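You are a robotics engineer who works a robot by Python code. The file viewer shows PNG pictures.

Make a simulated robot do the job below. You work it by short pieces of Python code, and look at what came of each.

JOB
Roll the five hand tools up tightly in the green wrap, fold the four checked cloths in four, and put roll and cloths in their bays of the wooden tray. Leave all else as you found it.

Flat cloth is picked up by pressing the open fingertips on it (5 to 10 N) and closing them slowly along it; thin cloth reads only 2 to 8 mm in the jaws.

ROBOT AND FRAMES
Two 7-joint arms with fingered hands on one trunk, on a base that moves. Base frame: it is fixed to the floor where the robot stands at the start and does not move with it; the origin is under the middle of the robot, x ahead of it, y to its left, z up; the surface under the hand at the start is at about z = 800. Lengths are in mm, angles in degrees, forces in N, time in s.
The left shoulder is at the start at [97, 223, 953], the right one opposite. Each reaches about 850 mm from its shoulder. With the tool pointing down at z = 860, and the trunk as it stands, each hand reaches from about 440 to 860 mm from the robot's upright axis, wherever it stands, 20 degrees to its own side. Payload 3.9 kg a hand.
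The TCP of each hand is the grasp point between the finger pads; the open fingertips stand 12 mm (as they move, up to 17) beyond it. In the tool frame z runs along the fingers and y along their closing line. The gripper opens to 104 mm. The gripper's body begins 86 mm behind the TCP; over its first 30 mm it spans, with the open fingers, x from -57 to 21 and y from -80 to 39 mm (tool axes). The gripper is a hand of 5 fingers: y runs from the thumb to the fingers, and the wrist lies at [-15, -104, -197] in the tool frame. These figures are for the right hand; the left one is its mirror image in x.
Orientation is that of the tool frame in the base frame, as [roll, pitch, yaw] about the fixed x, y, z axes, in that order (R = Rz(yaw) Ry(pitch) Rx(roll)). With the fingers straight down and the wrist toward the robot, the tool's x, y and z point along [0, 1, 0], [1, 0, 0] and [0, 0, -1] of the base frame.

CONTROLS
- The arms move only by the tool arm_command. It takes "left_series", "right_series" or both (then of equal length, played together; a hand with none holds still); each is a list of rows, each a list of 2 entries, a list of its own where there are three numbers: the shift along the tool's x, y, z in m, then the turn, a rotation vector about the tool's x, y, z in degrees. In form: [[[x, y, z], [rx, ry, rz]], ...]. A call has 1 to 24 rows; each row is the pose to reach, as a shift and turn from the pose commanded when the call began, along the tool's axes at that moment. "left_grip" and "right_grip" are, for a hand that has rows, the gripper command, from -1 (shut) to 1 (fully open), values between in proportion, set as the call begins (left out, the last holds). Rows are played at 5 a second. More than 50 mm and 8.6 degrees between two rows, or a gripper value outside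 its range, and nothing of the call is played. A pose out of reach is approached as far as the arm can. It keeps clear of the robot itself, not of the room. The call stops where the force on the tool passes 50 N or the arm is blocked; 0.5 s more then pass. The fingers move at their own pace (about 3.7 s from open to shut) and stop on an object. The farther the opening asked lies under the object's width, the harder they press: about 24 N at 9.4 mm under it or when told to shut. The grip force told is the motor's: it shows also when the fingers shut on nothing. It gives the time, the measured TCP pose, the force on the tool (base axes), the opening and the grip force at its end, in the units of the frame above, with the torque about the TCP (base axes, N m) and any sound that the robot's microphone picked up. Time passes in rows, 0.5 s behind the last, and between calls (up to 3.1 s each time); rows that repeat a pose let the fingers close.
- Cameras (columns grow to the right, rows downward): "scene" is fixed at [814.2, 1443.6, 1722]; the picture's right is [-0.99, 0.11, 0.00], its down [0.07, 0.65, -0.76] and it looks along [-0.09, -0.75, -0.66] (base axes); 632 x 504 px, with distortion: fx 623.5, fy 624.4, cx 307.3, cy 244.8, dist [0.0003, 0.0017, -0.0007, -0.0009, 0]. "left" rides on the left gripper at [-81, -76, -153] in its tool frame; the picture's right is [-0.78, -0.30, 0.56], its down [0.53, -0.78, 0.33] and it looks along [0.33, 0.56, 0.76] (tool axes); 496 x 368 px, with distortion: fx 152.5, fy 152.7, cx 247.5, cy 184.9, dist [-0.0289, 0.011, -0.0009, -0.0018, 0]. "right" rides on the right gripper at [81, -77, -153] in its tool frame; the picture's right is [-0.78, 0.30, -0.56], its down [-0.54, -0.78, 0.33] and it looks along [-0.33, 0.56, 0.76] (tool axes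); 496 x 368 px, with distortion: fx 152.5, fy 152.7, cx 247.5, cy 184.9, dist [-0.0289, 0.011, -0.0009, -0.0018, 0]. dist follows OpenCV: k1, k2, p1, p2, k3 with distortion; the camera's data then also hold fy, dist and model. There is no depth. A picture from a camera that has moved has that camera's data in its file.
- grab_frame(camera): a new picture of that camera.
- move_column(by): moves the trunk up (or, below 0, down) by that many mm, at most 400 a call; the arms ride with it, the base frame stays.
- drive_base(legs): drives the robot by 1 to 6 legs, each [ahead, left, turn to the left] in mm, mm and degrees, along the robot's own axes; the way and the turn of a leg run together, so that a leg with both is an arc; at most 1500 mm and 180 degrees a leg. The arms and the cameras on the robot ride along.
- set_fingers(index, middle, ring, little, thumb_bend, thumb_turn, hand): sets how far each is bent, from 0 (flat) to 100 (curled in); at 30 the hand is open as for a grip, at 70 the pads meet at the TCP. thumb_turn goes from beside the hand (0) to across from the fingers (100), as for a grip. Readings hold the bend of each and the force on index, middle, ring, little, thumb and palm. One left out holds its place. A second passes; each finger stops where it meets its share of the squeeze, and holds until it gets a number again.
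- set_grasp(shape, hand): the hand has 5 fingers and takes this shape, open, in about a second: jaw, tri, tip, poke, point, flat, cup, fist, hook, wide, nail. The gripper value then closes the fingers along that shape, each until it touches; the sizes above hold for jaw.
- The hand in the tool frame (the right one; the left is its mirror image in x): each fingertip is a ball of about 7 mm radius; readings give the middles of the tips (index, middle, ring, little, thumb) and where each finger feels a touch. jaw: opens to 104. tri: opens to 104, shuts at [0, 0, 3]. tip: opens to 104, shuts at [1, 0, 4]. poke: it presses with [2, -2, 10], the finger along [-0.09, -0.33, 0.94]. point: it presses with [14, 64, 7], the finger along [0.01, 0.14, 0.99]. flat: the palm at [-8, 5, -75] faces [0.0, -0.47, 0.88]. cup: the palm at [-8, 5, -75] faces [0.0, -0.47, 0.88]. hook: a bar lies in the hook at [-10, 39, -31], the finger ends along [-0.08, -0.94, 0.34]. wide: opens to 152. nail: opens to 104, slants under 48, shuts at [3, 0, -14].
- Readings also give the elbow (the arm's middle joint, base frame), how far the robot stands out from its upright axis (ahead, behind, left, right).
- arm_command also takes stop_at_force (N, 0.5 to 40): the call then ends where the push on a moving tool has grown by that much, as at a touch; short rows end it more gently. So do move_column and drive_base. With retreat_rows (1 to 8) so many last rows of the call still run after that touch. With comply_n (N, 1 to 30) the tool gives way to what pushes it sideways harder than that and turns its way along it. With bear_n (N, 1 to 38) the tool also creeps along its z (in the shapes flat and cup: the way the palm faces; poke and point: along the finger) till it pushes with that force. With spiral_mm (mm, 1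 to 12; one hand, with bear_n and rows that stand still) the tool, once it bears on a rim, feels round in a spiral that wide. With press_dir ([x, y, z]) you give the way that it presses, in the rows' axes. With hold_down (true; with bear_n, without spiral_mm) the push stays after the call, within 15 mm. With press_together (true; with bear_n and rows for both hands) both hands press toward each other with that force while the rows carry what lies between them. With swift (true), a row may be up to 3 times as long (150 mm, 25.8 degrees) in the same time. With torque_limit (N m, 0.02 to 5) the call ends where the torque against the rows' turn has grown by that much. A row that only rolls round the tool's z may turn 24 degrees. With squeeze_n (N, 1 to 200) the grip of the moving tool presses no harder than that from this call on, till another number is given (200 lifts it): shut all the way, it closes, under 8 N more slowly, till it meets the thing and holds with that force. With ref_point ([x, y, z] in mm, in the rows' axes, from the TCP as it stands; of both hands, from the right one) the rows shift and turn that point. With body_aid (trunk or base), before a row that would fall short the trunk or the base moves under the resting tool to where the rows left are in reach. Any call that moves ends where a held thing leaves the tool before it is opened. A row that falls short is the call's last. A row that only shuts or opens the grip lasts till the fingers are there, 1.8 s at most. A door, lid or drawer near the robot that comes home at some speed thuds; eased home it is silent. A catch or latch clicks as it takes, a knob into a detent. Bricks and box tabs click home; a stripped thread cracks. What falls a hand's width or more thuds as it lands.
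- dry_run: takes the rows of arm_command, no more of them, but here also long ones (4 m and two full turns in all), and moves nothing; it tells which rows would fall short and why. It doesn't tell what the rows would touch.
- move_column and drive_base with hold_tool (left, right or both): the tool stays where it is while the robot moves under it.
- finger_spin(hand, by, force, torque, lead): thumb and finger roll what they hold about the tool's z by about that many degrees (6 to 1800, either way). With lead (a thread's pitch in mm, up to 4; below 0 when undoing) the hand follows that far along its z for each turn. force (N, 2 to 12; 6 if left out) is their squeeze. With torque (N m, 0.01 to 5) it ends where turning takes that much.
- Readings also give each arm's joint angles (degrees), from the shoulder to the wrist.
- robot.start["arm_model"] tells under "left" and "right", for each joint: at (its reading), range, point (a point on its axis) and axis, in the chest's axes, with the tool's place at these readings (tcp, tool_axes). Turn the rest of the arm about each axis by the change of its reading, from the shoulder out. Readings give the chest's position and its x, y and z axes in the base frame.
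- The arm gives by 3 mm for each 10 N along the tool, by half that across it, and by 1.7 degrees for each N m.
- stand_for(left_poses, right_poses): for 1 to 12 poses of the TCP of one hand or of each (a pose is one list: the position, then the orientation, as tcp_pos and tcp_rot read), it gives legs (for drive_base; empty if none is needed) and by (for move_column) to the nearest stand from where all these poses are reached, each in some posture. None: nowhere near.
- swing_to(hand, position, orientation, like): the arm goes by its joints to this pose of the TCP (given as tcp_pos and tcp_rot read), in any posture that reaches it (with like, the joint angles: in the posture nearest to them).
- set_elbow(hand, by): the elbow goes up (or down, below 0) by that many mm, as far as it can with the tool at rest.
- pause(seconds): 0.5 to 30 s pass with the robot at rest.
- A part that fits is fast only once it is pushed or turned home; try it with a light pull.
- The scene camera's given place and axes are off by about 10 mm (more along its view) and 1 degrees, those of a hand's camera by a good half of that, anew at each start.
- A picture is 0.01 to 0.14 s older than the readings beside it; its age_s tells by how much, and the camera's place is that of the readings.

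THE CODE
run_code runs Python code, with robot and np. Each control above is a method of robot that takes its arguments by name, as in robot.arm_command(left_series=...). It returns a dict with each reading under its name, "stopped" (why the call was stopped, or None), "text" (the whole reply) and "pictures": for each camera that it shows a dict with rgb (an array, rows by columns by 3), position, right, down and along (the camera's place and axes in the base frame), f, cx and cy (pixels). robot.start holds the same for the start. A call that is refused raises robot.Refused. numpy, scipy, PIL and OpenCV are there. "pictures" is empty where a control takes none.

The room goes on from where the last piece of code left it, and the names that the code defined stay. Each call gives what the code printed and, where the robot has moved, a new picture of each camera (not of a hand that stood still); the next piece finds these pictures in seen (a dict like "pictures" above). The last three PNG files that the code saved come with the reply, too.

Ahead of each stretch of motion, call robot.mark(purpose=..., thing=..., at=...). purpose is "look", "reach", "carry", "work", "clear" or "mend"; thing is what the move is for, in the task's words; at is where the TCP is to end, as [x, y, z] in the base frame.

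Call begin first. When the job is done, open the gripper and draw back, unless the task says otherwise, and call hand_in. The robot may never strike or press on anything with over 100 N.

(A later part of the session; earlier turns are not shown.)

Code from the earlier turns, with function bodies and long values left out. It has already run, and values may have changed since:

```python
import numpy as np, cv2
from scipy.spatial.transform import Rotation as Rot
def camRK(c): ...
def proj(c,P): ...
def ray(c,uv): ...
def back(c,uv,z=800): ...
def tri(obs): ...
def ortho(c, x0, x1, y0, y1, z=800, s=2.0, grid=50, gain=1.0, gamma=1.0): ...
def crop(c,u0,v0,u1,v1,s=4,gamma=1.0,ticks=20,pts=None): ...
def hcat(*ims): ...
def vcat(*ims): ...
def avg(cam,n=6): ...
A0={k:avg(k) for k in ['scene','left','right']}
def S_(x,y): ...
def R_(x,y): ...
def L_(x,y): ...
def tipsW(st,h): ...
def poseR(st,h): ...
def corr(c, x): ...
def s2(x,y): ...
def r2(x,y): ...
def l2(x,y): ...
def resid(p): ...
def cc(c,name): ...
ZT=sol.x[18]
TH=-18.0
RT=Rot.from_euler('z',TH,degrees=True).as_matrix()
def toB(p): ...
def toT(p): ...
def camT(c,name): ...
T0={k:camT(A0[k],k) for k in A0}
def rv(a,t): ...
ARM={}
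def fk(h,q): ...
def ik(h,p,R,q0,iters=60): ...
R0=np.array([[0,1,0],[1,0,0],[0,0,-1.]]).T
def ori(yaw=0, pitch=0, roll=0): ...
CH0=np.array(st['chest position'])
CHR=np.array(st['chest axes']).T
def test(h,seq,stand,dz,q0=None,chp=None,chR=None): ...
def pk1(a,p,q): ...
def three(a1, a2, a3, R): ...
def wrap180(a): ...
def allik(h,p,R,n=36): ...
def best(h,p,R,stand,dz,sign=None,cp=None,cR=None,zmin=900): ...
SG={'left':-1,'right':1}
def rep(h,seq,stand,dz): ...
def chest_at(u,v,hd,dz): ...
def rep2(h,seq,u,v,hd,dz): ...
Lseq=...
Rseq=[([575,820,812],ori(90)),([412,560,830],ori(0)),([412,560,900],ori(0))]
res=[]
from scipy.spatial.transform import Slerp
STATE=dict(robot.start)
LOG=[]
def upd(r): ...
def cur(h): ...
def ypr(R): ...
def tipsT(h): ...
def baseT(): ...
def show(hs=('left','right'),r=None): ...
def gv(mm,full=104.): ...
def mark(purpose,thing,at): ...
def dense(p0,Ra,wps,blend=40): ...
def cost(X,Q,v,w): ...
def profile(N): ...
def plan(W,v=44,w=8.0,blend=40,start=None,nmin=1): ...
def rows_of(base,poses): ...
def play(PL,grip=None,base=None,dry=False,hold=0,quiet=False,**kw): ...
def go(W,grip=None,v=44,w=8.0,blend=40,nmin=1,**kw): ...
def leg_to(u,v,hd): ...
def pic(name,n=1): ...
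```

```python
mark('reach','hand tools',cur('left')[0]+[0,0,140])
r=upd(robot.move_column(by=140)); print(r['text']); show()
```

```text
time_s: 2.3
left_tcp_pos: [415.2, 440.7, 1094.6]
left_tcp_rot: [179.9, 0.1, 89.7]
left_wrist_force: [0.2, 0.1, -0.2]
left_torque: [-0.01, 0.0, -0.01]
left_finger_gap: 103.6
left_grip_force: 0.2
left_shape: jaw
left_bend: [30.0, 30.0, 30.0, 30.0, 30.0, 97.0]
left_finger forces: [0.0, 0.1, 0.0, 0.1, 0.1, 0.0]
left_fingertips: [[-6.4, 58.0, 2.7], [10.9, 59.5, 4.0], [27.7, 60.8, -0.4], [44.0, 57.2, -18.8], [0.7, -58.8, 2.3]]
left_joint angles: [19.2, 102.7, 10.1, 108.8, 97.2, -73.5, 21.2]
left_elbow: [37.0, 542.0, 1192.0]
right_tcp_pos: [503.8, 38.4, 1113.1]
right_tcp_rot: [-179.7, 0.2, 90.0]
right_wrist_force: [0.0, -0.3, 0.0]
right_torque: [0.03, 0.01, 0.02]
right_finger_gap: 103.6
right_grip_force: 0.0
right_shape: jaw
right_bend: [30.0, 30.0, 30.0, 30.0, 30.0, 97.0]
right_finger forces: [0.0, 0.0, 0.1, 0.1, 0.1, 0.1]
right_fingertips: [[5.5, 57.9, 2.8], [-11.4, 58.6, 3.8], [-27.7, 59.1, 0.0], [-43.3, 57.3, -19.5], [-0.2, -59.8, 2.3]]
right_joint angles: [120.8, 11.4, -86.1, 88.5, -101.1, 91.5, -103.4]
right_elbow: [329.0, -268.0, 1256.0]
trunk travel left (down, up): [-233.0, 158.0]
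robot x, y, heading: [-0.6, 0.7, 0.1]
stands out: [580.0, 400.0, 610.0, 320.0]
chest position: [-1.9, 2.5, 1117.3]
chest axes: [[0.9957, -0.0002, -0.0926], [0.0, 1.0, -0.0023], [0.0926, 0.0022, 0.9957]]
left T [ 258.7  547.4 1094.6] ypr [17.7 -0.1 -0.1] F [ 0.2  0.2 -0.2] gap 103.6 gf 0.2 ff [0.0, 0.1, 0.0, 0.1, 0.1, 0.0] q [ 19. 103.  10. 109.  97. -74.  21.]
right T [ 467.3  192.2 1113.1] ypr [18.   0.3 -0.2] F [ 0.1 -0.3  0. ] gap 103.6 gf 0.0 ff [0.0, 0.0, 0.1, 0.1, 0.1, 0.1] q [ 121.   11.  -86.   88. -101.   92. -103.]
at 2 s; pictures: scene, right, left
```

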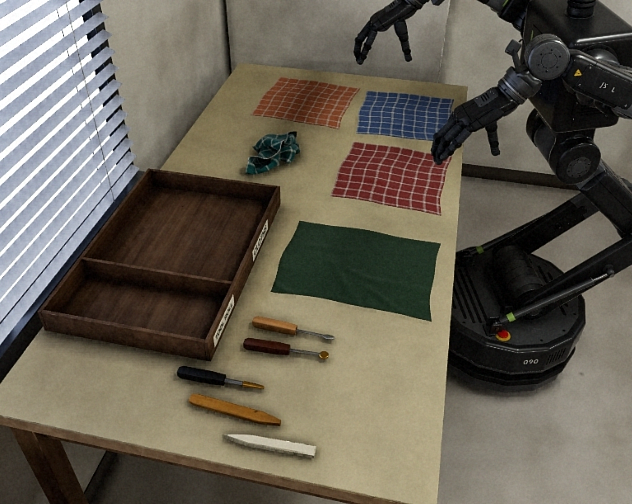

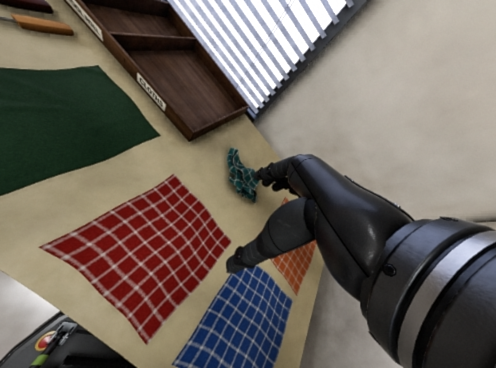

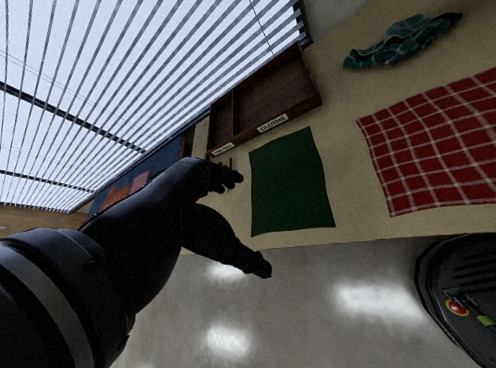

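```python
A1={k:avg(k) for k in ['scene','left','right']}; ST1=dict(STATE)
CH0=np.array(STATE['chest position'])-[STATE['robot x, y, heading'][0],STATE['robot x, y, heading'][1],0]; CHR=np.array(STATE['chest axes']).T
res=[]
for u in [0,30,60]:
    for v in [720,760,800,840]:
      for hd in [0,-8,-16]:
        a=rep2('left',Lseq,u,v,hd,0)
        if min(a)<0: continue
        b=rep2('right',Rseq,u,v,hd,0); res.append((min(a+b[:1]),u,v,hd,a,b))
for r in sorted(res,reverse=True)[:20]: print(r)
T1={k:camT(A1[k],k) for k in A1}
hcat(*[ortho(T1[k],230,900,-320,950,z=ZT,s=.5,gamma=.7) for k in T1]).save('o1.png')
```

```text
(17, 60, 720, -8, [38, 40, 52, 17, 22, 20], [18, 5, 2])
(17, 30, 760, -8, [38, 43, 52, 17, 20, 23], [19, 10, 7])
(9, 60, 720, 0, [34, 39, 50, 9, 19, 21], [31, -1, -1])
(8, 60, 800, -16, [47, 42, 46, 8, 18, 20], [18, 11, 8])
(6, 60, 760, -8, [42, 45, 54, 6, 18, 20], [25, 4, 1])
(-1, 60, 760, -16, [44, 44, 46, 19, 21, 22], [-1, 10, 8])
(-1, 60, 720, -16, [40, 39, 47, 20, 17, 14], [-1, 11, 8])
(-1, 30, 800, -16, [44, 48, 54, 17, 22, 22], [-1, 16, 14])
(-1, 30, 760, -16, [40, 42, 53, 21, 24, 25], [-1, 16, 14])
(-1, 30, 720, -8, [34, 38, 49, 21, 25, 23], [-1, 11, 8])
(-1, 30, 720, -16, [38, 39, 50, 25, 20, 18], [-1, 17, 15])
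(-1, 0, 800, -16, [39, 45, 53, 20, 23, 25], [-1, 23, 20])
(-1, 0, 760, -16, [37, 41, 50, 23, 29, 28], [-1, 22, 20])
(-1, 0, 720, -16, [31, 38, 47, 28, 23, 21], [-1, 23, 21])
at 2 s; pictures: o1.png
```

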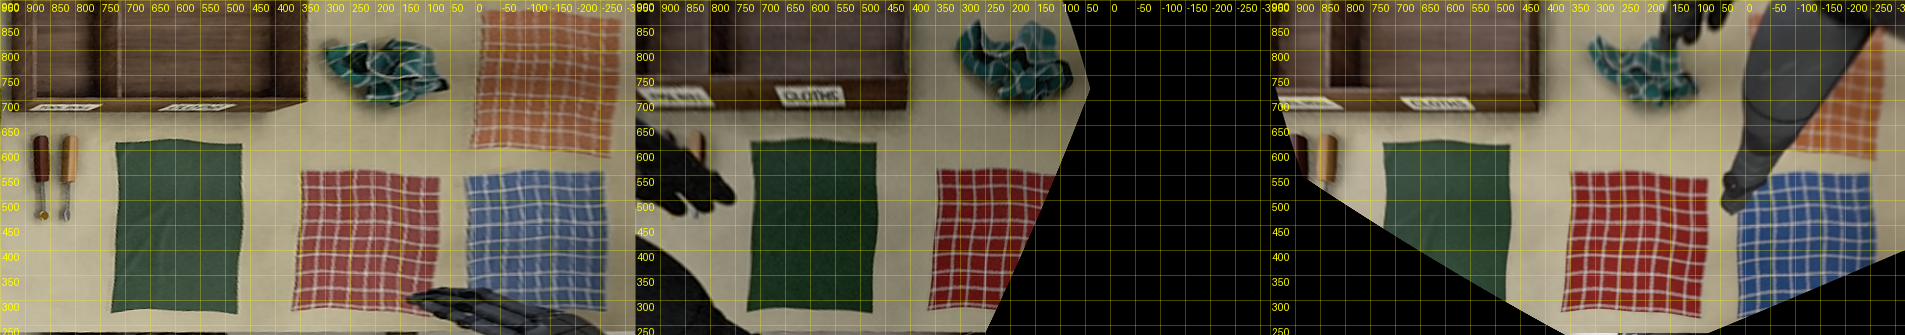

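```python
mark('reach','hand tools',[500,1145,1095])
leg=leg_to(35,760,-7); print(leg)
r=upd(robot.drive_base(legs=[leg])); show(r=r); print(baseT(),STATE['chest position'],STATE['time_s'])
```

```text
[109.95275631933099, 758.5491443418803, -25.1]
left T [ 504.9 1150.7 1096.4] ypr [-7.3  0.   0.3] F [0.3 0.4 0.1] gap 103.6 gf 0.0 ff [0.0, 0.1, 0.0, 0.0, 0.0, 0.1] q [ 19. 103.  10. 109.  97. -73.  21.]
right T [ 543.9  740.9 1114.5] ypr [-7.   0.2 -0.1] F [-0.2 -0.1  0.2] gap 103.6 gf 0.0 ff [0.0, 0.0, 0.0, 0.1, 0.1, 0.0] q [ 121.   12.  -86.   89. -101.   92. -103.]
[ 42.1 764.4  -6.9] [273.1, 718.0, 1117.4] 7.2
at 7 s; pictures: scene, right, left
```

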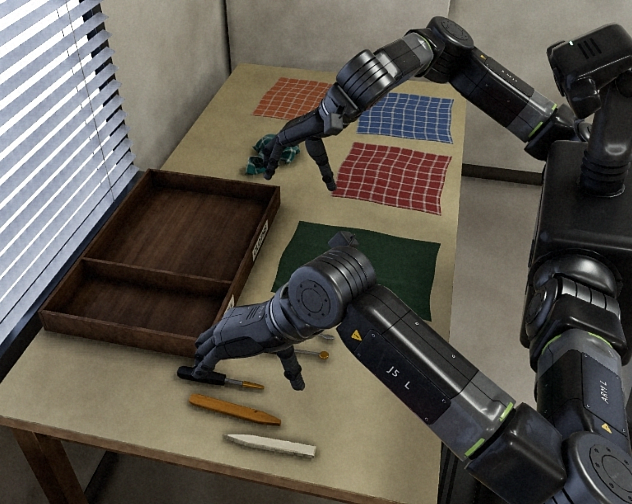

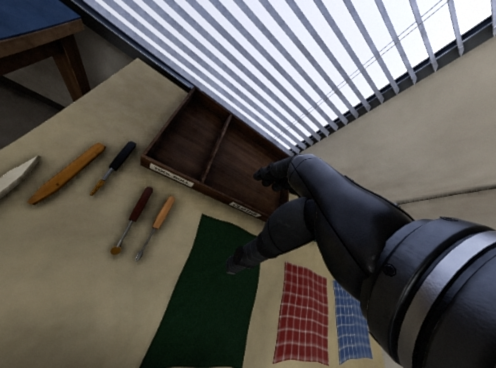

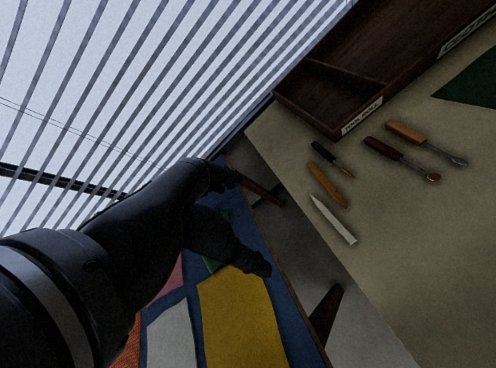

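```python
A2={k:avg(k) for k in ['scene','left','right']}; ST2=dict(STATE)
T2={k:camT(A2[k],k) for k in A2}
hcat(ortho(T2['left'],420,780,700,1130,z=ZT+10,s=2.2,gamma=.6,grid=20),ortho(T2['right'],420,780,700,1130,z=ZT+10,s=2.2,gamma=.7,grid=20)).save('o1.png')
tp=np.r_[tipsT('left'),tipsT('right')]
hcat(crop(T2['scene'],180,330,320,400,s=6,gamma=.6,pts=tp),crop(T2['scene'],250,140,350,200,s=6,gamma=.6,pts=tp)).save('a.png')
```

```text
at 7 s; pictures: o1.png, a.png
```

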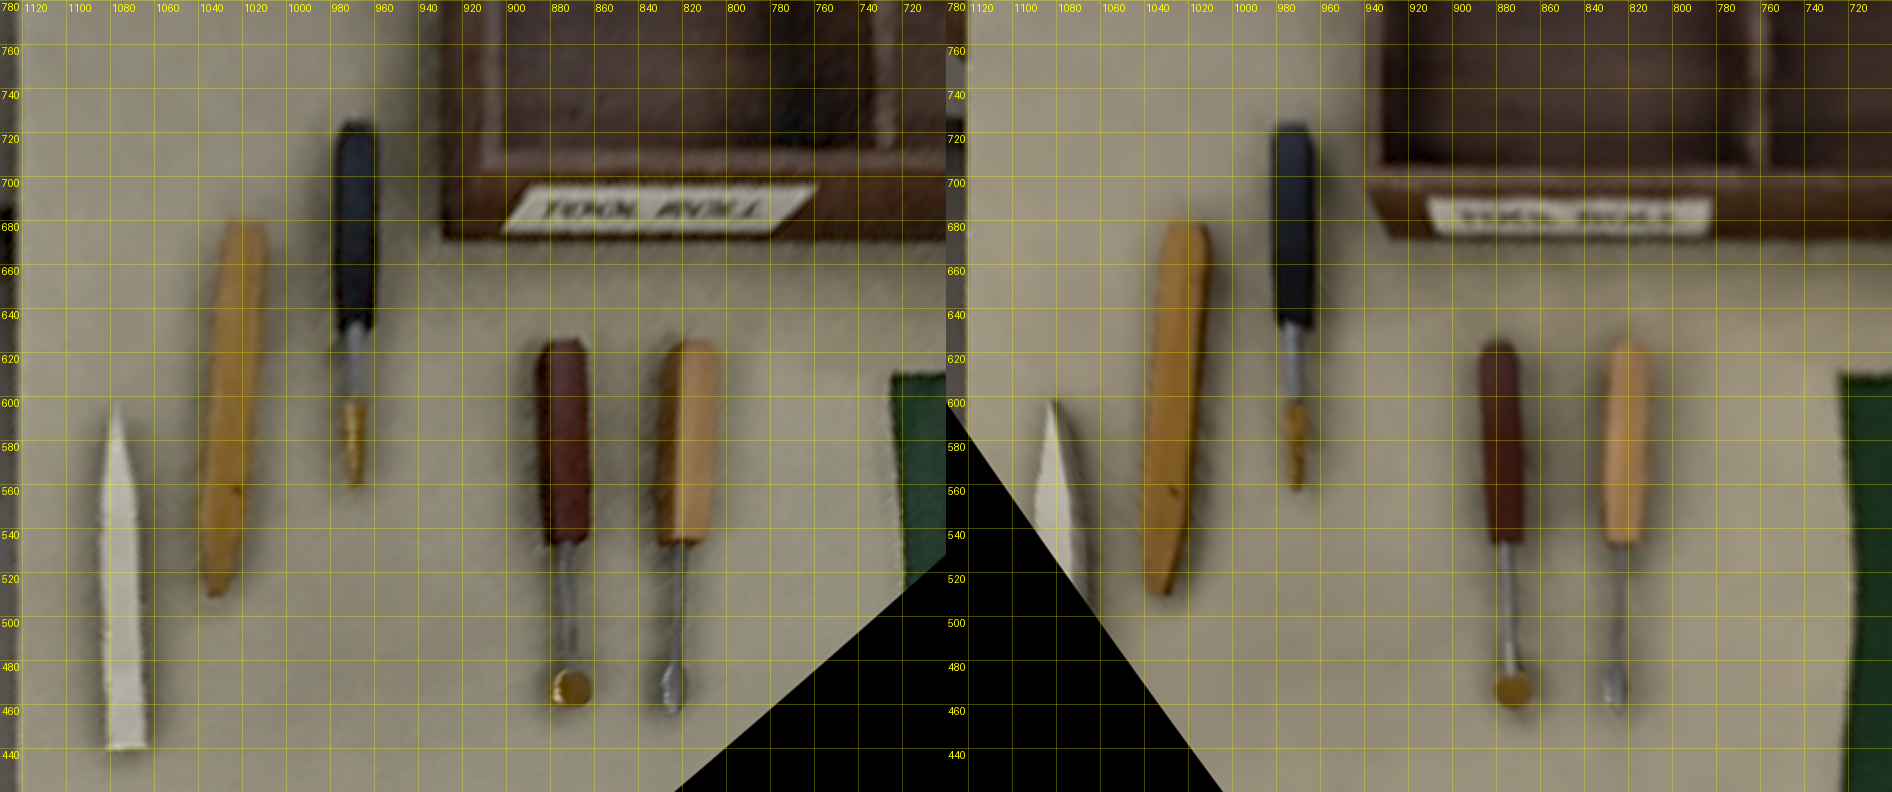

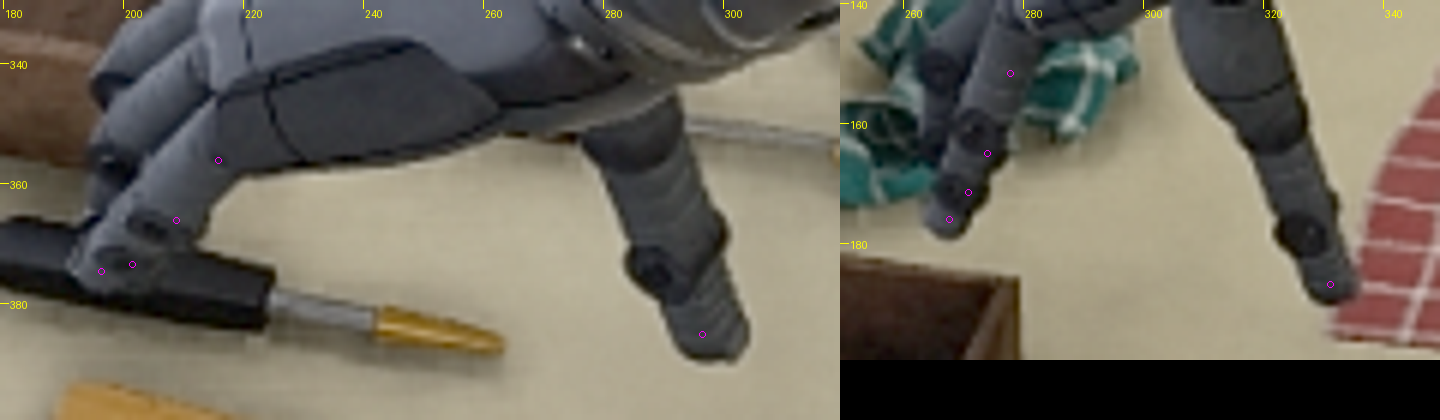

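```python
def chestT(): return toT(STATE['chest position']), RT.T@np.array(STATE['chest axes']).T
def chk(h,p,R,sign='d'):
    cp,cR=chestT(); b=best(h,p,R,None,None,SG[h] if sign=='d' else sign,cp,cR)
    return None if b is None else (int(b[1]),b[0].round(),b[2].round())
for h,p,R in [('right',[565,820,812],ori(87.5)),('right',[412,555,822],ori(0)),('right',[412,555,822],ori(0,-10)),('right',[412,555,880],ori(0)),('right',[430,555,822],ori(0)),
              ('left',[565,820,812],ori(87.5)),('left',[412,555,822],ori(180)),('left',[394,625,814],ori(0)),('left',[412,597,830],ori(0))]:
    print(h,p,ypr(R),chk(h,p,R))
go({'left':[([562,875,900],ori(-88)),([562,875,813],None),([562,875,880],None),([394,627,880],ori(0)),([394,627,815],None)]},dry=True)
go({'right':[([562,820,900],ori(87.5)),([562,820,813],None),([562,820,880],None),([412,560,880],ori(0)),([412,560,822],None)]},dry=True)
```

```text
right [565, 820, 812] [87.5  0.   0. ] (26, array([ 81.,   4., -86.,  60., -78.,  58., 133.]), array([ 364.,  499., 1036.]))
right [412, 555, 822] [0. 0. 0.] (8, array([ 115.,   45., -136.,  136., -147.,   60.,  -75.]), array([ 252.,  291., 1183.]))
right [412, 555, 822] [  0. -10.   0.] (0, array([  80.,   58., -103.,  140., -164.,   75.,  -91.]), array([ 199.,  253., 1058.]))
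right [412, 555, 880] [0. 0. 0.] (5, array([ 121.,   50., -128.,  138., -133.,   63.,  -85.]), array([ 224.,  276., 1200.]))
right [430, 555, 822] [0. 0. 0.] (11, array([ 113.,   45., -133.,  132., -144.,   59.,  -79.]), array([ 254.,  291., 1176.]))
left [565, 820, 812] [87.5  0.   0. ] (13, array([ 106.,    3., -129.,   74.,   99.,  -92.,  158.]), array([ 424.,  947., 1165.]))
left [412, 555, 822] [180.   0.   0.] None
left [394, 625, 814] [0. 0. 0.] (18, array([  91.,   -4., -106.,  108.,   49.,  -96.,  122.]), array([ 419.,  904., 1084.]))
left [412, 597, 830] [0. 0. 0.] (14, array([  85.,   -5.,  -97.,  101.,   45., -101.,  112.]), array([ 413.,  895., 1054.]))
dry 27 left hand would fall short: row 18, 19, 20, 21, 22, 23, 24 (row 18: joint 1, 2 at its end (1 is at the shoulder); short by 26.0 mm and 7.0 degrees; another posture of the arm reaches the last pose; with body_aid the robot looks for a place from which the rows are in reach)
left fingertips at the last pose, as now bent (base frame): [[621.0, 451.0, 813.0], [628.0, 467.0, 812.0], [634.0, 483.0, 816.0], [636.0, 498.0, 835.0], [512.0, 493.0, 814.0]]
dry 28 right hand would fall short: row 8, 9, 10, 11, 12, 13, 14, 15, 16 (row 8: joint 7 at its end (1 is at the shoulder); short by 10.0 mm and 4.0 degrees; another posture of the arm reaches the last pose; with body_aid the robot looks for a place from which the rows are in reach)
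right fingertips at the last pose, as now bent (base frame): [[622.0, 393.0, 820.0], [617.0, 377.0, 819.0], [612.0, 360.0, 823.0], [605.0, 347.0, 842.0], [508.0, 424.0, 821.0]]
at 7 s; pictures: scene
```

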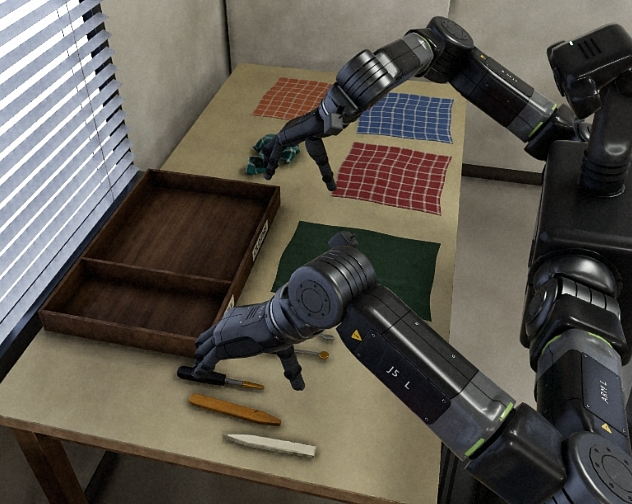

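```python
SG={'left':-1,'right':-1}
def eul(R): return [float(x) for x in Rot.from_matrix(RT@R).as_euler('xyz',degrees=True)]
def swingpath(h,q1):
    cp,cR=chestT(); q0=np.array(STATE[h+'_joint angles'])
    for s in np.linspace(0,1,7):
        p,R,pts,_=fk(h,q0+(q1-q0)*s); print('  tcp',cR@p+cp,'el',cR@pts[3]+cp,'wr',cR@pts[5]+cp)
for h,p,R in [('right',[556,820,940],ori(87.5)),('right',[556,820,815],ori(87.5)),('right',[412,570,822],ori(0)),('right',[440,400,900],ori(0)),('left',[556,875,940],ori(-88)),('left',[655,970,815],ori(-90))]:
    print(h,p,ypr(R),chk(h,p,R))
qR=chk('right',[556,820,940],ori(87.5))[1]; swingpath('right',qR)
cp,cR=chestT()
for q,mg,el in allik('left',cR.T@(np.array([556,875,940])-cp),cR.T@ori(-88)):
    if q[5]<0: print(q.round(),round(mg),cR@el+cp)
```

```text
right [556, 820, 940] [87.5  0.   0. ] (29, array([ 98.,   6., -91.,  67., 115., -61., -40.]), array([ 371.,  483., 1131.]))
right [556, 820, 815] [87.5  0.   0. ] (28, array([ 82.,   5., -87.,  64., 102., -57., -44.]), array([ 364.,  491., 1038.]))
right [412, 570, 822] [0. 0. 0.] (8, array([ 114.,   42., -135.,  135.,   34.,  -62.,  107.]), array([ 266.,  304., 1184.]))
right [440, 400, 900] [0. 0. 0.] (18, array([ 116.,   79., -117.,  125.,   63.,  -56.,   48.]), array([  88.,  214., 1135.]))
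left [556, 875, 940] [-88.   0.   0.] (47, array([ 93.,  50., -83.,  92., 113., -67., -43.]), array([ 354., 1193., 1108.]))
left [655, 970, 815] [-90.   0.   0.] (40, array([ 80.,  40., -80.,  52., 117., -74., -80.]), array([ 378., 1147., 1050.]))
  tcp [ 541.6  739.1 1116.2] el [ 332.4  457.9 1256.4] wr [ 436.3  736.8 1313.5]
  tcp [ 462.6  873.5 1114.4] el [ 342.6  462.1 1236.7] wr [ 463.7  734.7 1289.8]
  tcp [ 461.1  949.6 1218.9] el [ 351.3  466.4 1216.2] wr [ 489.1  732.2 1263.3]
  tcp [ 577.4  937.3 1284. ] el [ 358.7  470.9 1195.2] wr [ 512.2  729.2 1234.1]
  tcp [ 700.   874.4 1202.3] el [ 364.5  475.5 1173.8] wr [ 532.7  726.  1202.5]
  tcp [ 693.6  827.6 1033.1] el [ 368.8  480.4 1152. ] wr [ 550.4  722.4 1168.9]
  tcp [554.2 821.  935. ] el [ 371.5  485.5 1129.9] wr [ 565.1  718.6 1133.5]
[ 67.  40. -42.  92.  92. -89. -38.] 26 [ 358.5 1155.1 1004.7]
[ 74.  45. -54.  92.  99. -82. -39.] 33 [ 357.  1173.6 1036.8]
[ 83.  49. -68.  92. 106. -74. -40.] 41 [ 355.4 1186.3 1071.5]
[ 93.  50. -83.  92. 113. -67. -43.] 48 [ 353.6 1192.8 1108. ]
[104.  50. -98.  92. 122. -61. -47.] 42 [ 351.8 1192.8 1145. ]
[ 114.   48. -113.   92.  131.  -55.  -52.] 33 [ 350.  1186.4 1181.5]
[ 123.   45. -127.   92.  142.  -50.  -59.] 20 [ 348.2 1173.7 1216.3]
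[-57. 135.  53.  92. 142. -50. -59.] 9 [ 348.2 1173.7 1216.3]
[ 130.   40. -139.   92.  154.  -46.  -68.] 8 [ 346.5 1155.2 1248.4]
[-50. 140.  41.  92. 154. -46. -68.] 7 [ 346.5 1155.2 1248.4]
[  55.   22.  -14.   92.   71. -111.  -41.] 4 [ 361.6 1070.7  934. ]
[  58.   29.  -22.   92.   78. -104.  -39.] 11 [ 360.9 1102.9  952.5]
[ 61.  35. -31.  92.  85. -97. -38.] 18 [ 359.8 1131.3  976.3]
at 7 s; pictures: none, as the robot has not moved
```

```python
mark('reach','hand tool with the tan handle',[556,821,870])
r=upd(robot.swing_to(hand='right',position=[float(x) for x in toB([556,821,960])],orientation=eul(ori(87.5)),like=[float(x) for x in qR])); show(['right'],r)
if not r['stopped']:
    r=go({'right':[([556,821,860],ori(87.5))]},grip={'right':gv(42)},v=16)
    print(STATE['right_fingertips'],STATE['time_s'])
    c=pic('right',3); ortho(c,440,700,740,940,z=ZT+10,s=4,gamma=.7,grid=20).save('o1.png')
```

```text
right T [556.1 820.4 960.1] ypr [87.6  0.1 -0. ] F [ 0.1 -0.1 -0.2] gap 103.9 gf 0.0 ff [0.1, 0.1, 0.0, 0.0, 0.0, 0.1] q [ 99.   7. -87.  68. 113. -64. -38.]
right T [555.7 821.6 859.7] ypr [87.6  0.1 -0. ] F [ 0.1 -0.6  0.2] gap 42.7 gf 0.0 ff [0.0, 0.0, 0.0, 0.0, 0.0, 0.0] q [ 89.   6. -91.  67. 108. -57. -42.]
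[[5.7, 27.6, 4.3], [-11.0, 28.0, 4.2], [-27.2, 28.5, 0.3], [-42.0, 30.4, -11.4], [0.2, -28.7, 3.1]] 15.4
at 15 s; pictures: scene, right, o1.png
```

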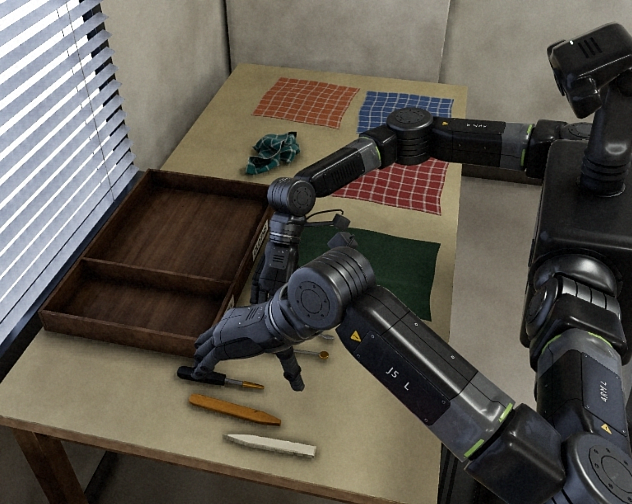

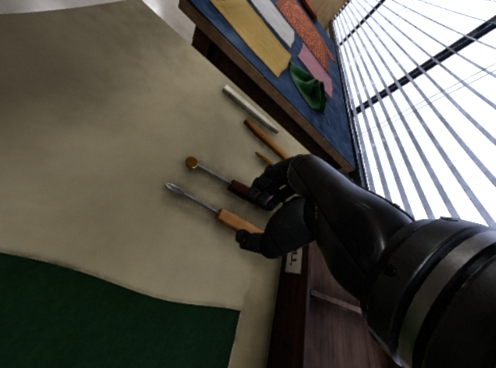

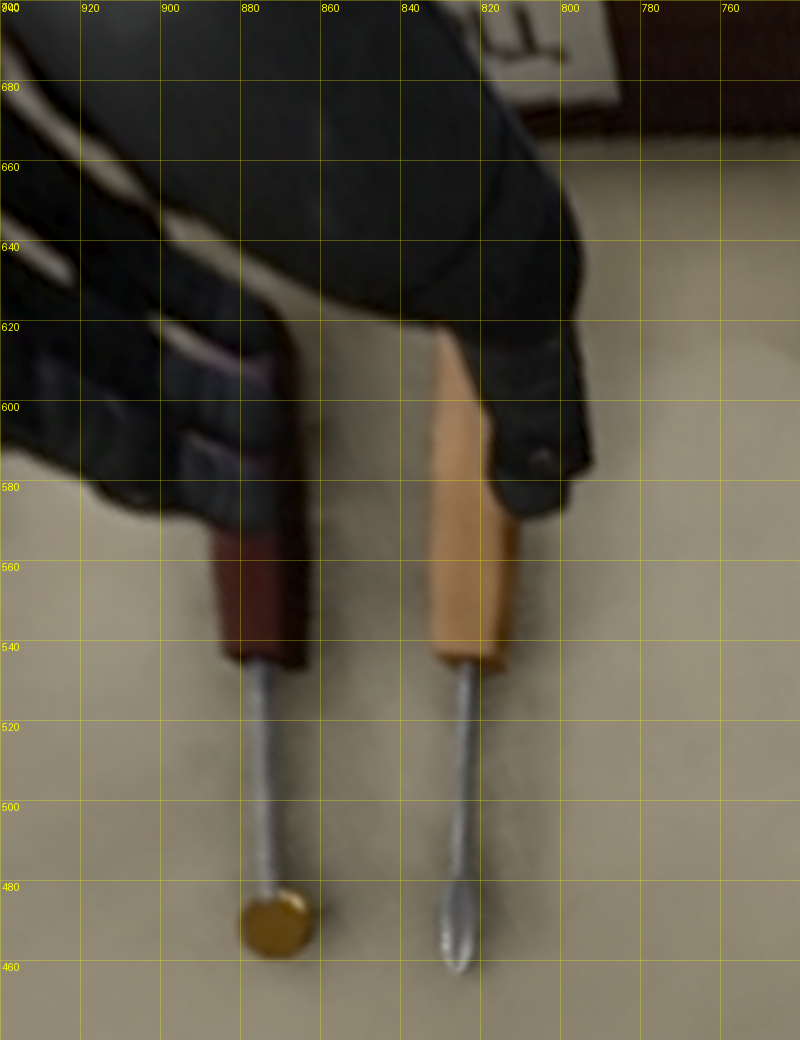

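```python
def still(hs,n=1,grip=None,**kw):
    r=upd(robot.arm_command(**{h+'_series':[[[0,0,0],[0,0,0]]]*n for h in hs},**({h+'_grip':g for h,g in grip.items()} if grip else {}),**kw)); show(hs,r); return r
mark('reach','hand tool with the tan handle',[556,822,817])
r=go({'right':[([556,822,817],ori(88))]},v=20)
r=still(['right'],1,{'right':-1},squeeze_n=12); print(STATE['right_fingertips'])
W={'right':[([556,822,880],ori(88)),([490,620,900],ori(35)),([450,430,900],ori(0))]}
go(W,dry=True)
```

```text
right T [556.2 822.4 817.1] ypr [87.5  0.1  0. ] F [ 0.2 -0.3  0.2] gap 42.7 gf 0.0 ff [0.1, 0.1, 0.1, 0.0, 0.0, 0.0] q [ 86.   6. -93.  65. 108. -54. -44.]
right T [556.4 822.5 817.5] ypr [87.6  0.1 -0. ] F [ 0.1 -0.4  0.5] gap 10.1 gf 12.1 ff [6.7, 4.4, 1.4, 0.0, 12.4, 0.0] q [ 86.   6. -93.  65. 108. -54. -44.]
[[4.9, 12.8, 3.6], [-12.3, 9.5, 3.9], [-27.4, 6.0, -0.4], [-41.4, 7.2, -12.7], [1.2, -15.6, 2.4]]
dry 14 every row is in reach
right fingertips at the last pose, as now bent (base frame): [[576.0, 269.0, 894.0], [568.0, 254.0, 894.0], [559.0, 240.0, 897.0], [556.0, 226.0, 909.0], [548.0, 274.0, 895.0]]
at 19 s; pictures: scene, right
```

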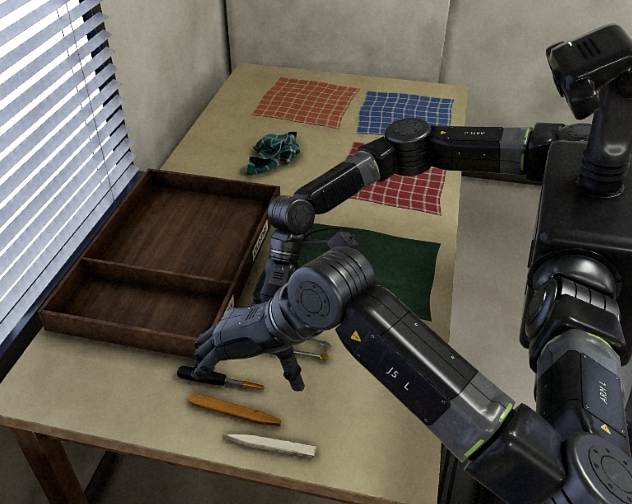

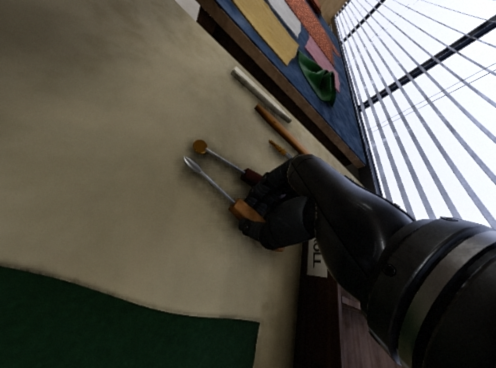

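```python
c=pic('right',4)
hcat(ortho(c,440,640,770,930,z=ZT+10,s=4.5,gamma=.7,grid=20),crop(c,170,125,300,260,s=7,gamma=.6,pts=tipsT('right'))).save('o1.png')
print(LOG[-1]['text'])
```

```text
time_s: 18.8
left_tcp_pos: [836.8, 939.5, 1095.5]
left_tcp_rot: [-180.0, -0.2, 64.7]
left_wrist_force: [0.1, -0.2, 0.0]
left_mean force: [-0.01, -0.1, 0.0]
left_torque: [0.02, 0.01, 0.0]
left_finger_gap: 103.6
left_grip_force: 0.1
left_shape: jaw
left_bend: [30.0, 30.0, 30.0, 30.0, 30.0, 97.0]
left_finger forces: [0.0, 0.1, 0.0, 0.0, 0.0, 0.0]
left_fingertips: [[-6.4, 58.0, 2.7], [10.9, 59.5, 4.0], [27.7, 60.8, -0.4], [44.0, 57.2, -18.8], [0.7, -58.8, 2.3]]
left_joint angles: [18.8, 103.3, 10.5, 108.9, 97.4, -73.4, 21.3]
left_elbow: [537.0, 1190.0, 1195.0]
right_tcp_pos: [783.3, 610.3, 817.5]
right_tcp_rot: [-179.9, 0.0, 159.6]
right_wrist_force: [0.0, -0.4, 0.5]
right_mean force: [-0.01, -0.16, 0.3]
right_torque: [0.06, -0.03, 0.01]
right_finger_gap: 10.1
right_grip_force: 12.1
right_shape: jaw
right_bend: [66.0, 68.0, 70.0, 71.0, 64.0, 100.0]
right_finger forces: [6.7, 4.4, 1.4, 0.0, 12.4, 0.0]
right_fingertips: [[4.9, 12.8, 3.6], [-12.3, 9.5, 3.9], [-27.4, 6.0, -0.4], [-41.4, 7.2, -12.7], [1.2, -15.6, 2.4]]
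right_touch: [[6.0, 7.8, 3.6], [-10.5, 5.5, 3.7], [-26.8, 1.4, 1.1], -, [0.4, -10.1, 2.8]]
right_joint angles: [85.6, 5.6, -92.7, 64.8, 107.9, -53.6, -44.5]
right_elbow: [502.0, 351.0, 1057.0]
right joints allow a turn about the tool's z of: [150.0, -40.0]
trunk travel left (down, up): [-233.0, 158.0]
robot x, y, heading: [276.3, 714.1, -24.9]
stands out: [580.0, 400.0, 610.0, 300.0]
chest position: [274.3, 718.7, 1116.5]
chest axes: [[0.9026, -0.4203, -0.093], [0.422, 0.9066, -0.0023], [0.0853, -0.0372, 0.9957]]
at 19 s; pictures: o1.png
```

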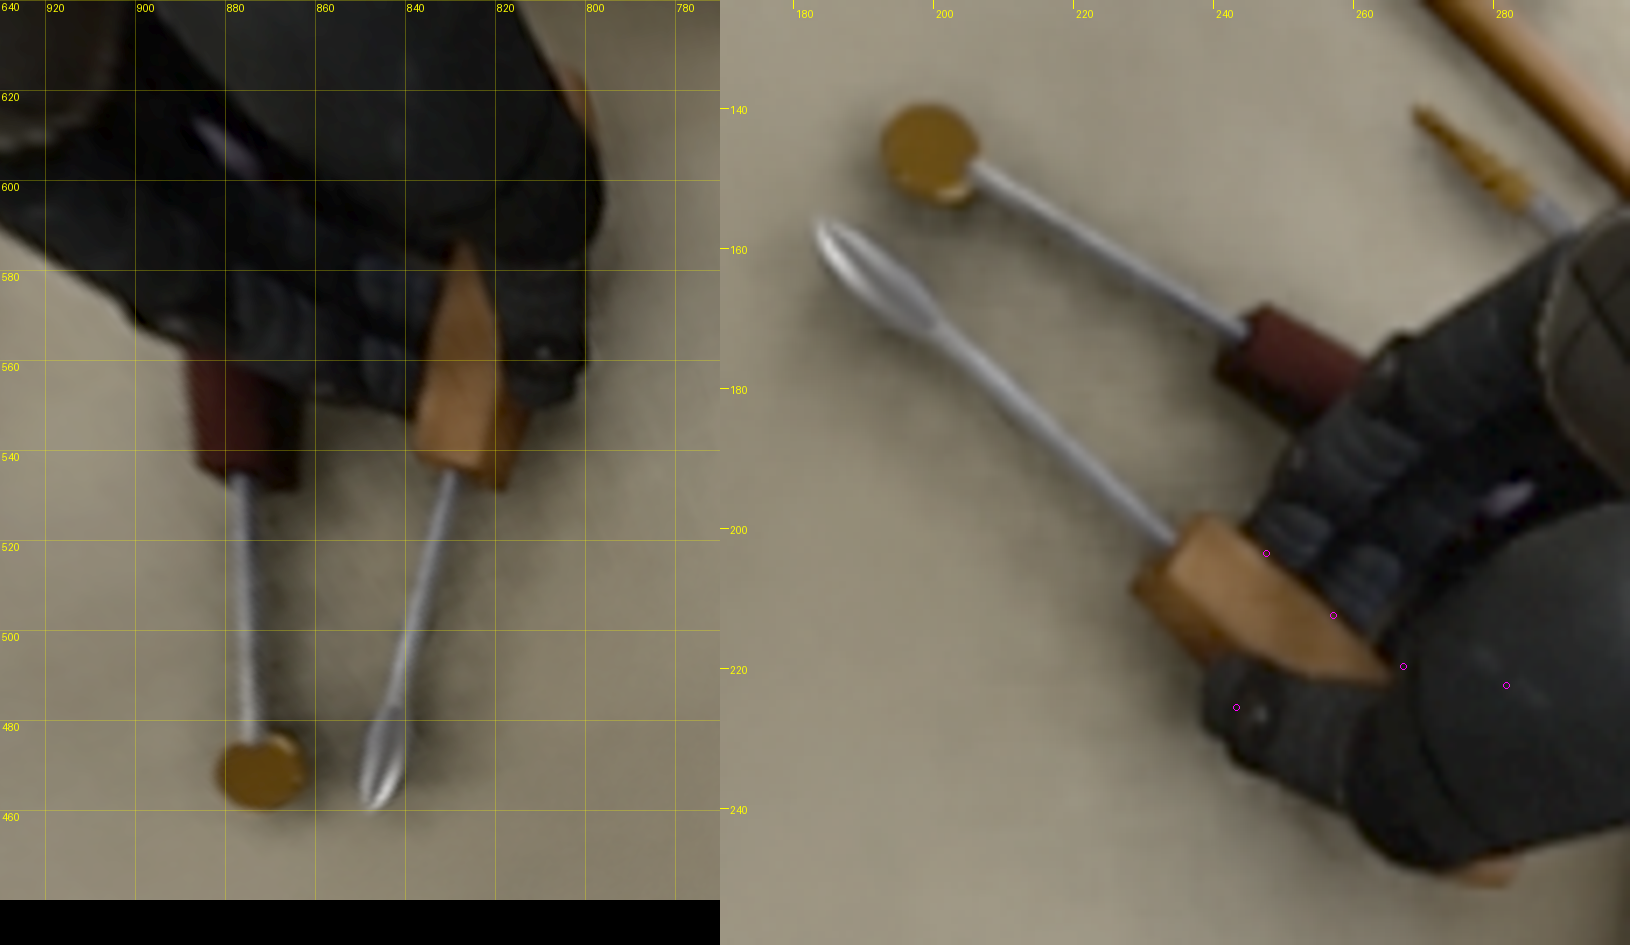

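```python
mark('carry','hand tool with the tan handle',[470,350,900])
r=go({'right':[([556,822,880],ori(88)),([500,600,900],ori(45)),([470,350,900],ori(11))]})
print(STATE['right_fingertips'],STATE['right_wrist_force'])
qL=np.array([93,50,-83,92,113,-67,-43.]); swingpath('left',qL)
```

```text
right T [471.4 349.6 897.4] ypr [11.2 -0.2  0.5] F [ 0.2 -0.2 -0.4] gap 9.4 gf 12.5 ff [6.0, 5.6, 1.3, 0.1, 13.1, 0.0] q [ 102.   80. -102.  110.   81.  -49.   16.]
[[4.6, 11.8, 4.1], [-11.0, 9.7, 4.0], [-28.2, 7.2, -0.2], [-41.4, 7.2, -12.7], [0.7, -14.6, 3.5]] [0.1, -0.2, -0.4]
  tcp [ 501.9 1149.4 1098.6] el [ 140.2 1296.7 1195.1] wr [ 399.4 1176.1 1295.6]
  tcp [ 506.4 1147.8 1049. ] el [ 148.7 1304.3 1144. ] wr [ 418.  1208.9 1245. ]
  tcp [ 519.4 1114.1 1004.4] el [ 175.8 1300.2 1100.7] wr [ 448.9 1208.2 1194.7]
  tcp [ 535.  1057.1  972.3] el [ 217.1 1285.  1072.4] wr [ 487.2 1175.7 1155.7]
  tcp [547.2 989.1 953.4] el [ 265.7 1260.2 1063.8] wr [ 524.2 1118.7 1134.2]
  tcp [553.5 923.5 944.1] el [ 313.9 1227.9 1076.6] wr [ 552.1 1048.2 1129.7]
  tcp [556.9 872.4 939.9] el [ 353.9 1190.1 1109.6] wr [ 567.3  976.7 1137.5]
at 23 s; pictures: scene, right
```

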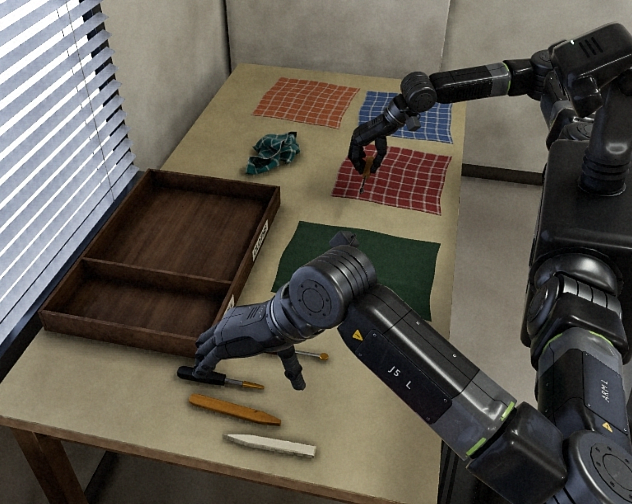

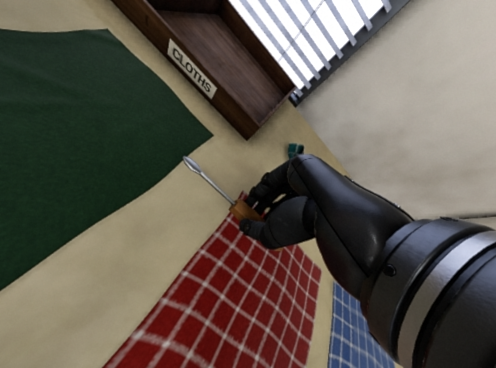

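```python
CMD={'right':(np.array([470,350,900.]),ori(11))}
def cmd(h): return CMD.get(h) or cur(h)
_play=play
def play(PL,grip=None,base=None,dry=False,**kw):
    base={h:cmd(h) for h in PL}
    r=_play(PL,grip,base,dry,**kw)
    if not dry:
        for h in PL:
            p,R=cur(h)
            if r['stopped'] or 'bear_n' in kw or 'comply_n' in kw or np.linalg.norm(p-PL[h][-1][0])>12: CMD.pop(h,None)
            else: CMD[h]=PL[h][-1]
    return r
def go(W,grip=None,v=44,w=8.0,blend=40,nmin=1,**kw): return play(plan(W,v,w,blend,start={h:cmd(h) for h in W},nmin=nmin),grip,**kw)
def swing(h,p,R,like):
    r=upd(robot.swing_to(hand=h,position=[float(x) for x in toB(p)],orientation=eul(R),like=[float(x) for x in like])); show([h],r)
    if r['stopped']: CMD.pop(h,None)
    else: CMD[h]=(np.array(p,float),R)
    return r
mark('reach','hand tool with the red handle',[556,875,817])
r=swing('left',[556,875,950],ori(-88),qL)
if not r['stopped']:
    r=go({'left':[([556,875,850],ori(-88))]},grip={'left':gv(42)},v=16)
    c=pic('left',4); ortho(c,440,740,800,1100,z=ZT+9,s=4,gamma=.6,grid=20).save('o1.png'); print(STATE['left_fingertips'])
```

```text
left T [556.4 874.9 949.7] ypr [-88.    0.1  -0.3] F [ 0.2  0.2 -0.1] gap 103.6 gf 0.0 ff [0.1, 0.1, 0.0, 0.0, 0.1, 0.0] q [ 91.  50. -78.  92. 112. -70. -42.]
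left T [556.  874.5 849.8] ypr [-88.    0.2   0. ] F [0.3 0.1 0. ] gap 41.6 gf 0.1 ff [0.0, 0.0, 0.1, 0.0, 0.0, 0.0] q [ 81.  50. -82.  92. 107. -60. -47.]
[[-6.0, 28.8, 3.7], [11.5, 27.6, 3.6], [27.0, 29.0, 0.0], [43.3, 29.5, -11.9], [-0.2, -29.0, 3.0]]
at 29 s; pictures: scene, left, o1.png
```

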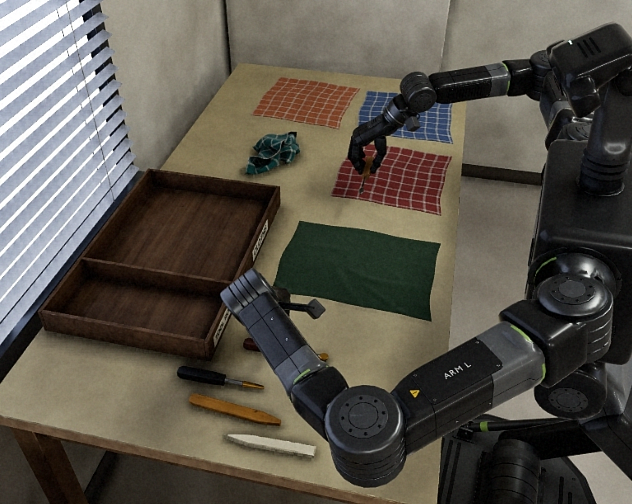

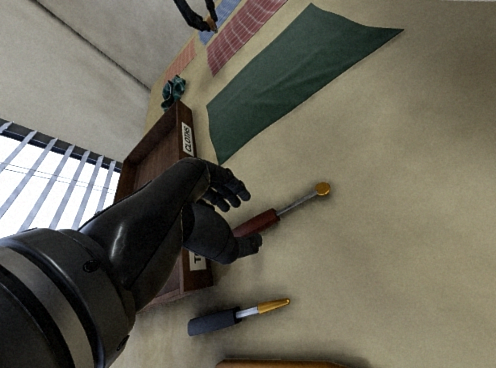

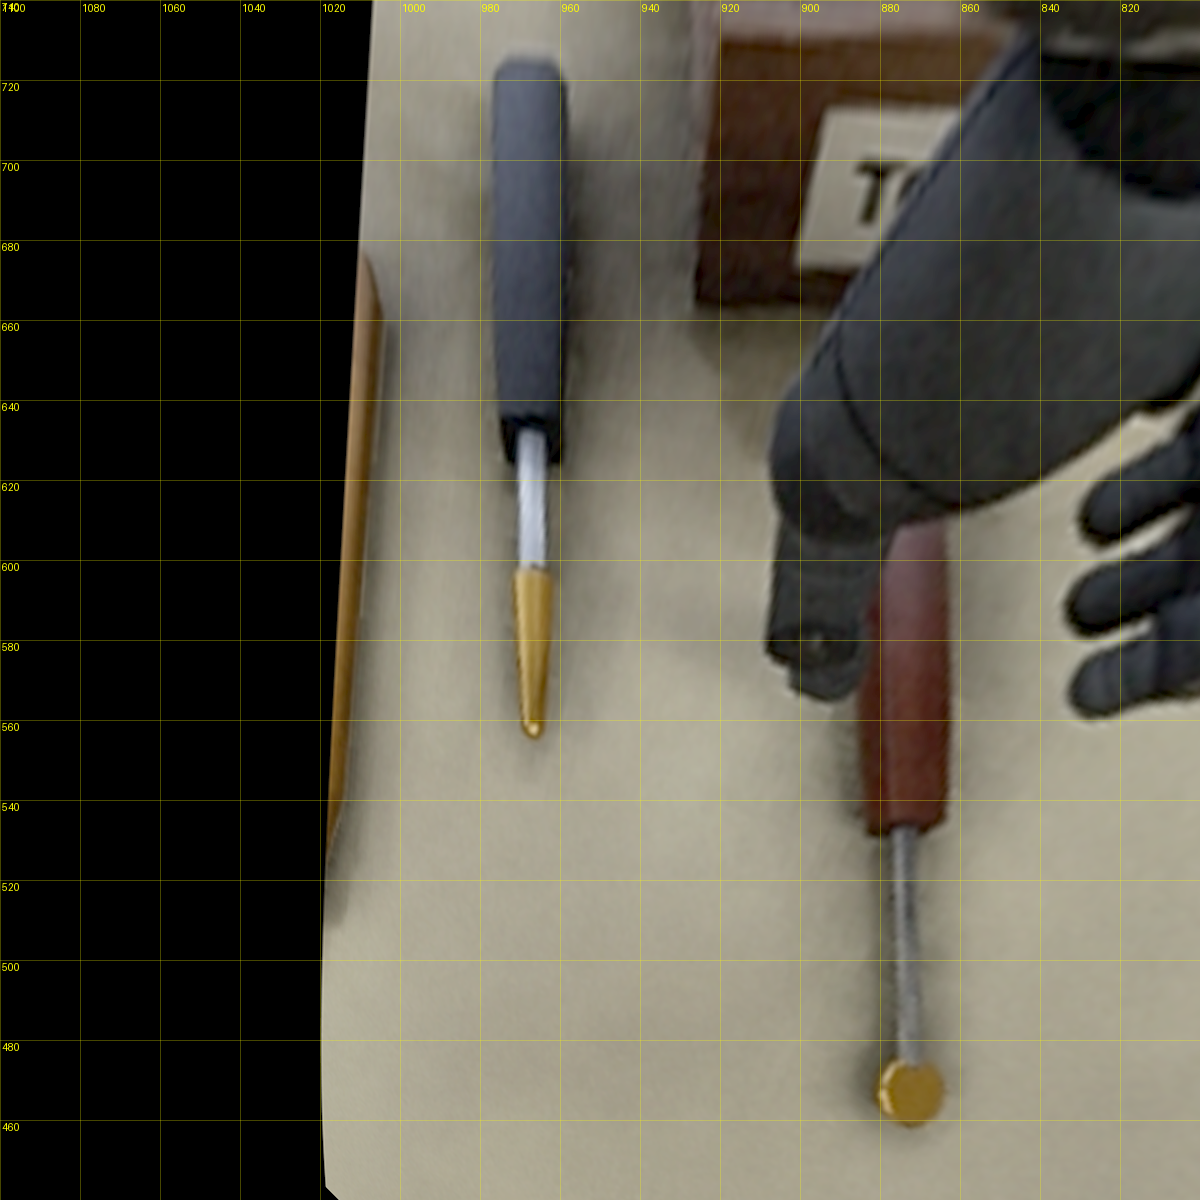

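```python
r=go({'left':[([556,874.7,816.5],ori(-88))]},v=20)
r=still(['left'],1,{'left':-1},squeeze_n=10); print(STATE['left_fingertips'],STATE.get('left_touch'))
c=pic('left',4); ortho(c,440,640,800,950,z=ZT+9,s=4.5,gamma=.6,grid=20).save('o1.png')
```

```text
left T [556.  874.9 816.7] ypr [-88.    0.2   0. ] F [-0.1 -0.   0. ] gap 41.6 gf 0.0 ff [0.0, 0.1, 0.1, 0.0, 0.1, 0.0] q [ 78.  49. -82.  90. 106. -58. -49.]
left T [555.9 875.  816.4] ypr [-88.    0.2   0. ] F [0.1 0.  0.2] gap 10.8 gf 10.0 ff [6.9, 1.4, 2.1, 0.1, 10.7, 0.0] q [ 78.  49. -82.  90. 106. -58. -49.]
[[-6.5, 11.0, 3.9], [11.0, 11.1, 2.9], [26.9, 8.0, 0.8], [43.0, 7.8, -11.7], [-1.6, -15.6, 3.4]] [[-5.8, 6.2, 3.8], [9.9, 4.3, 2.3], [26.6, 3.1, 1.1], None, [0.4, -11.6, 3.3]]
at 32 s; pictures: scene, left, o1.png
```

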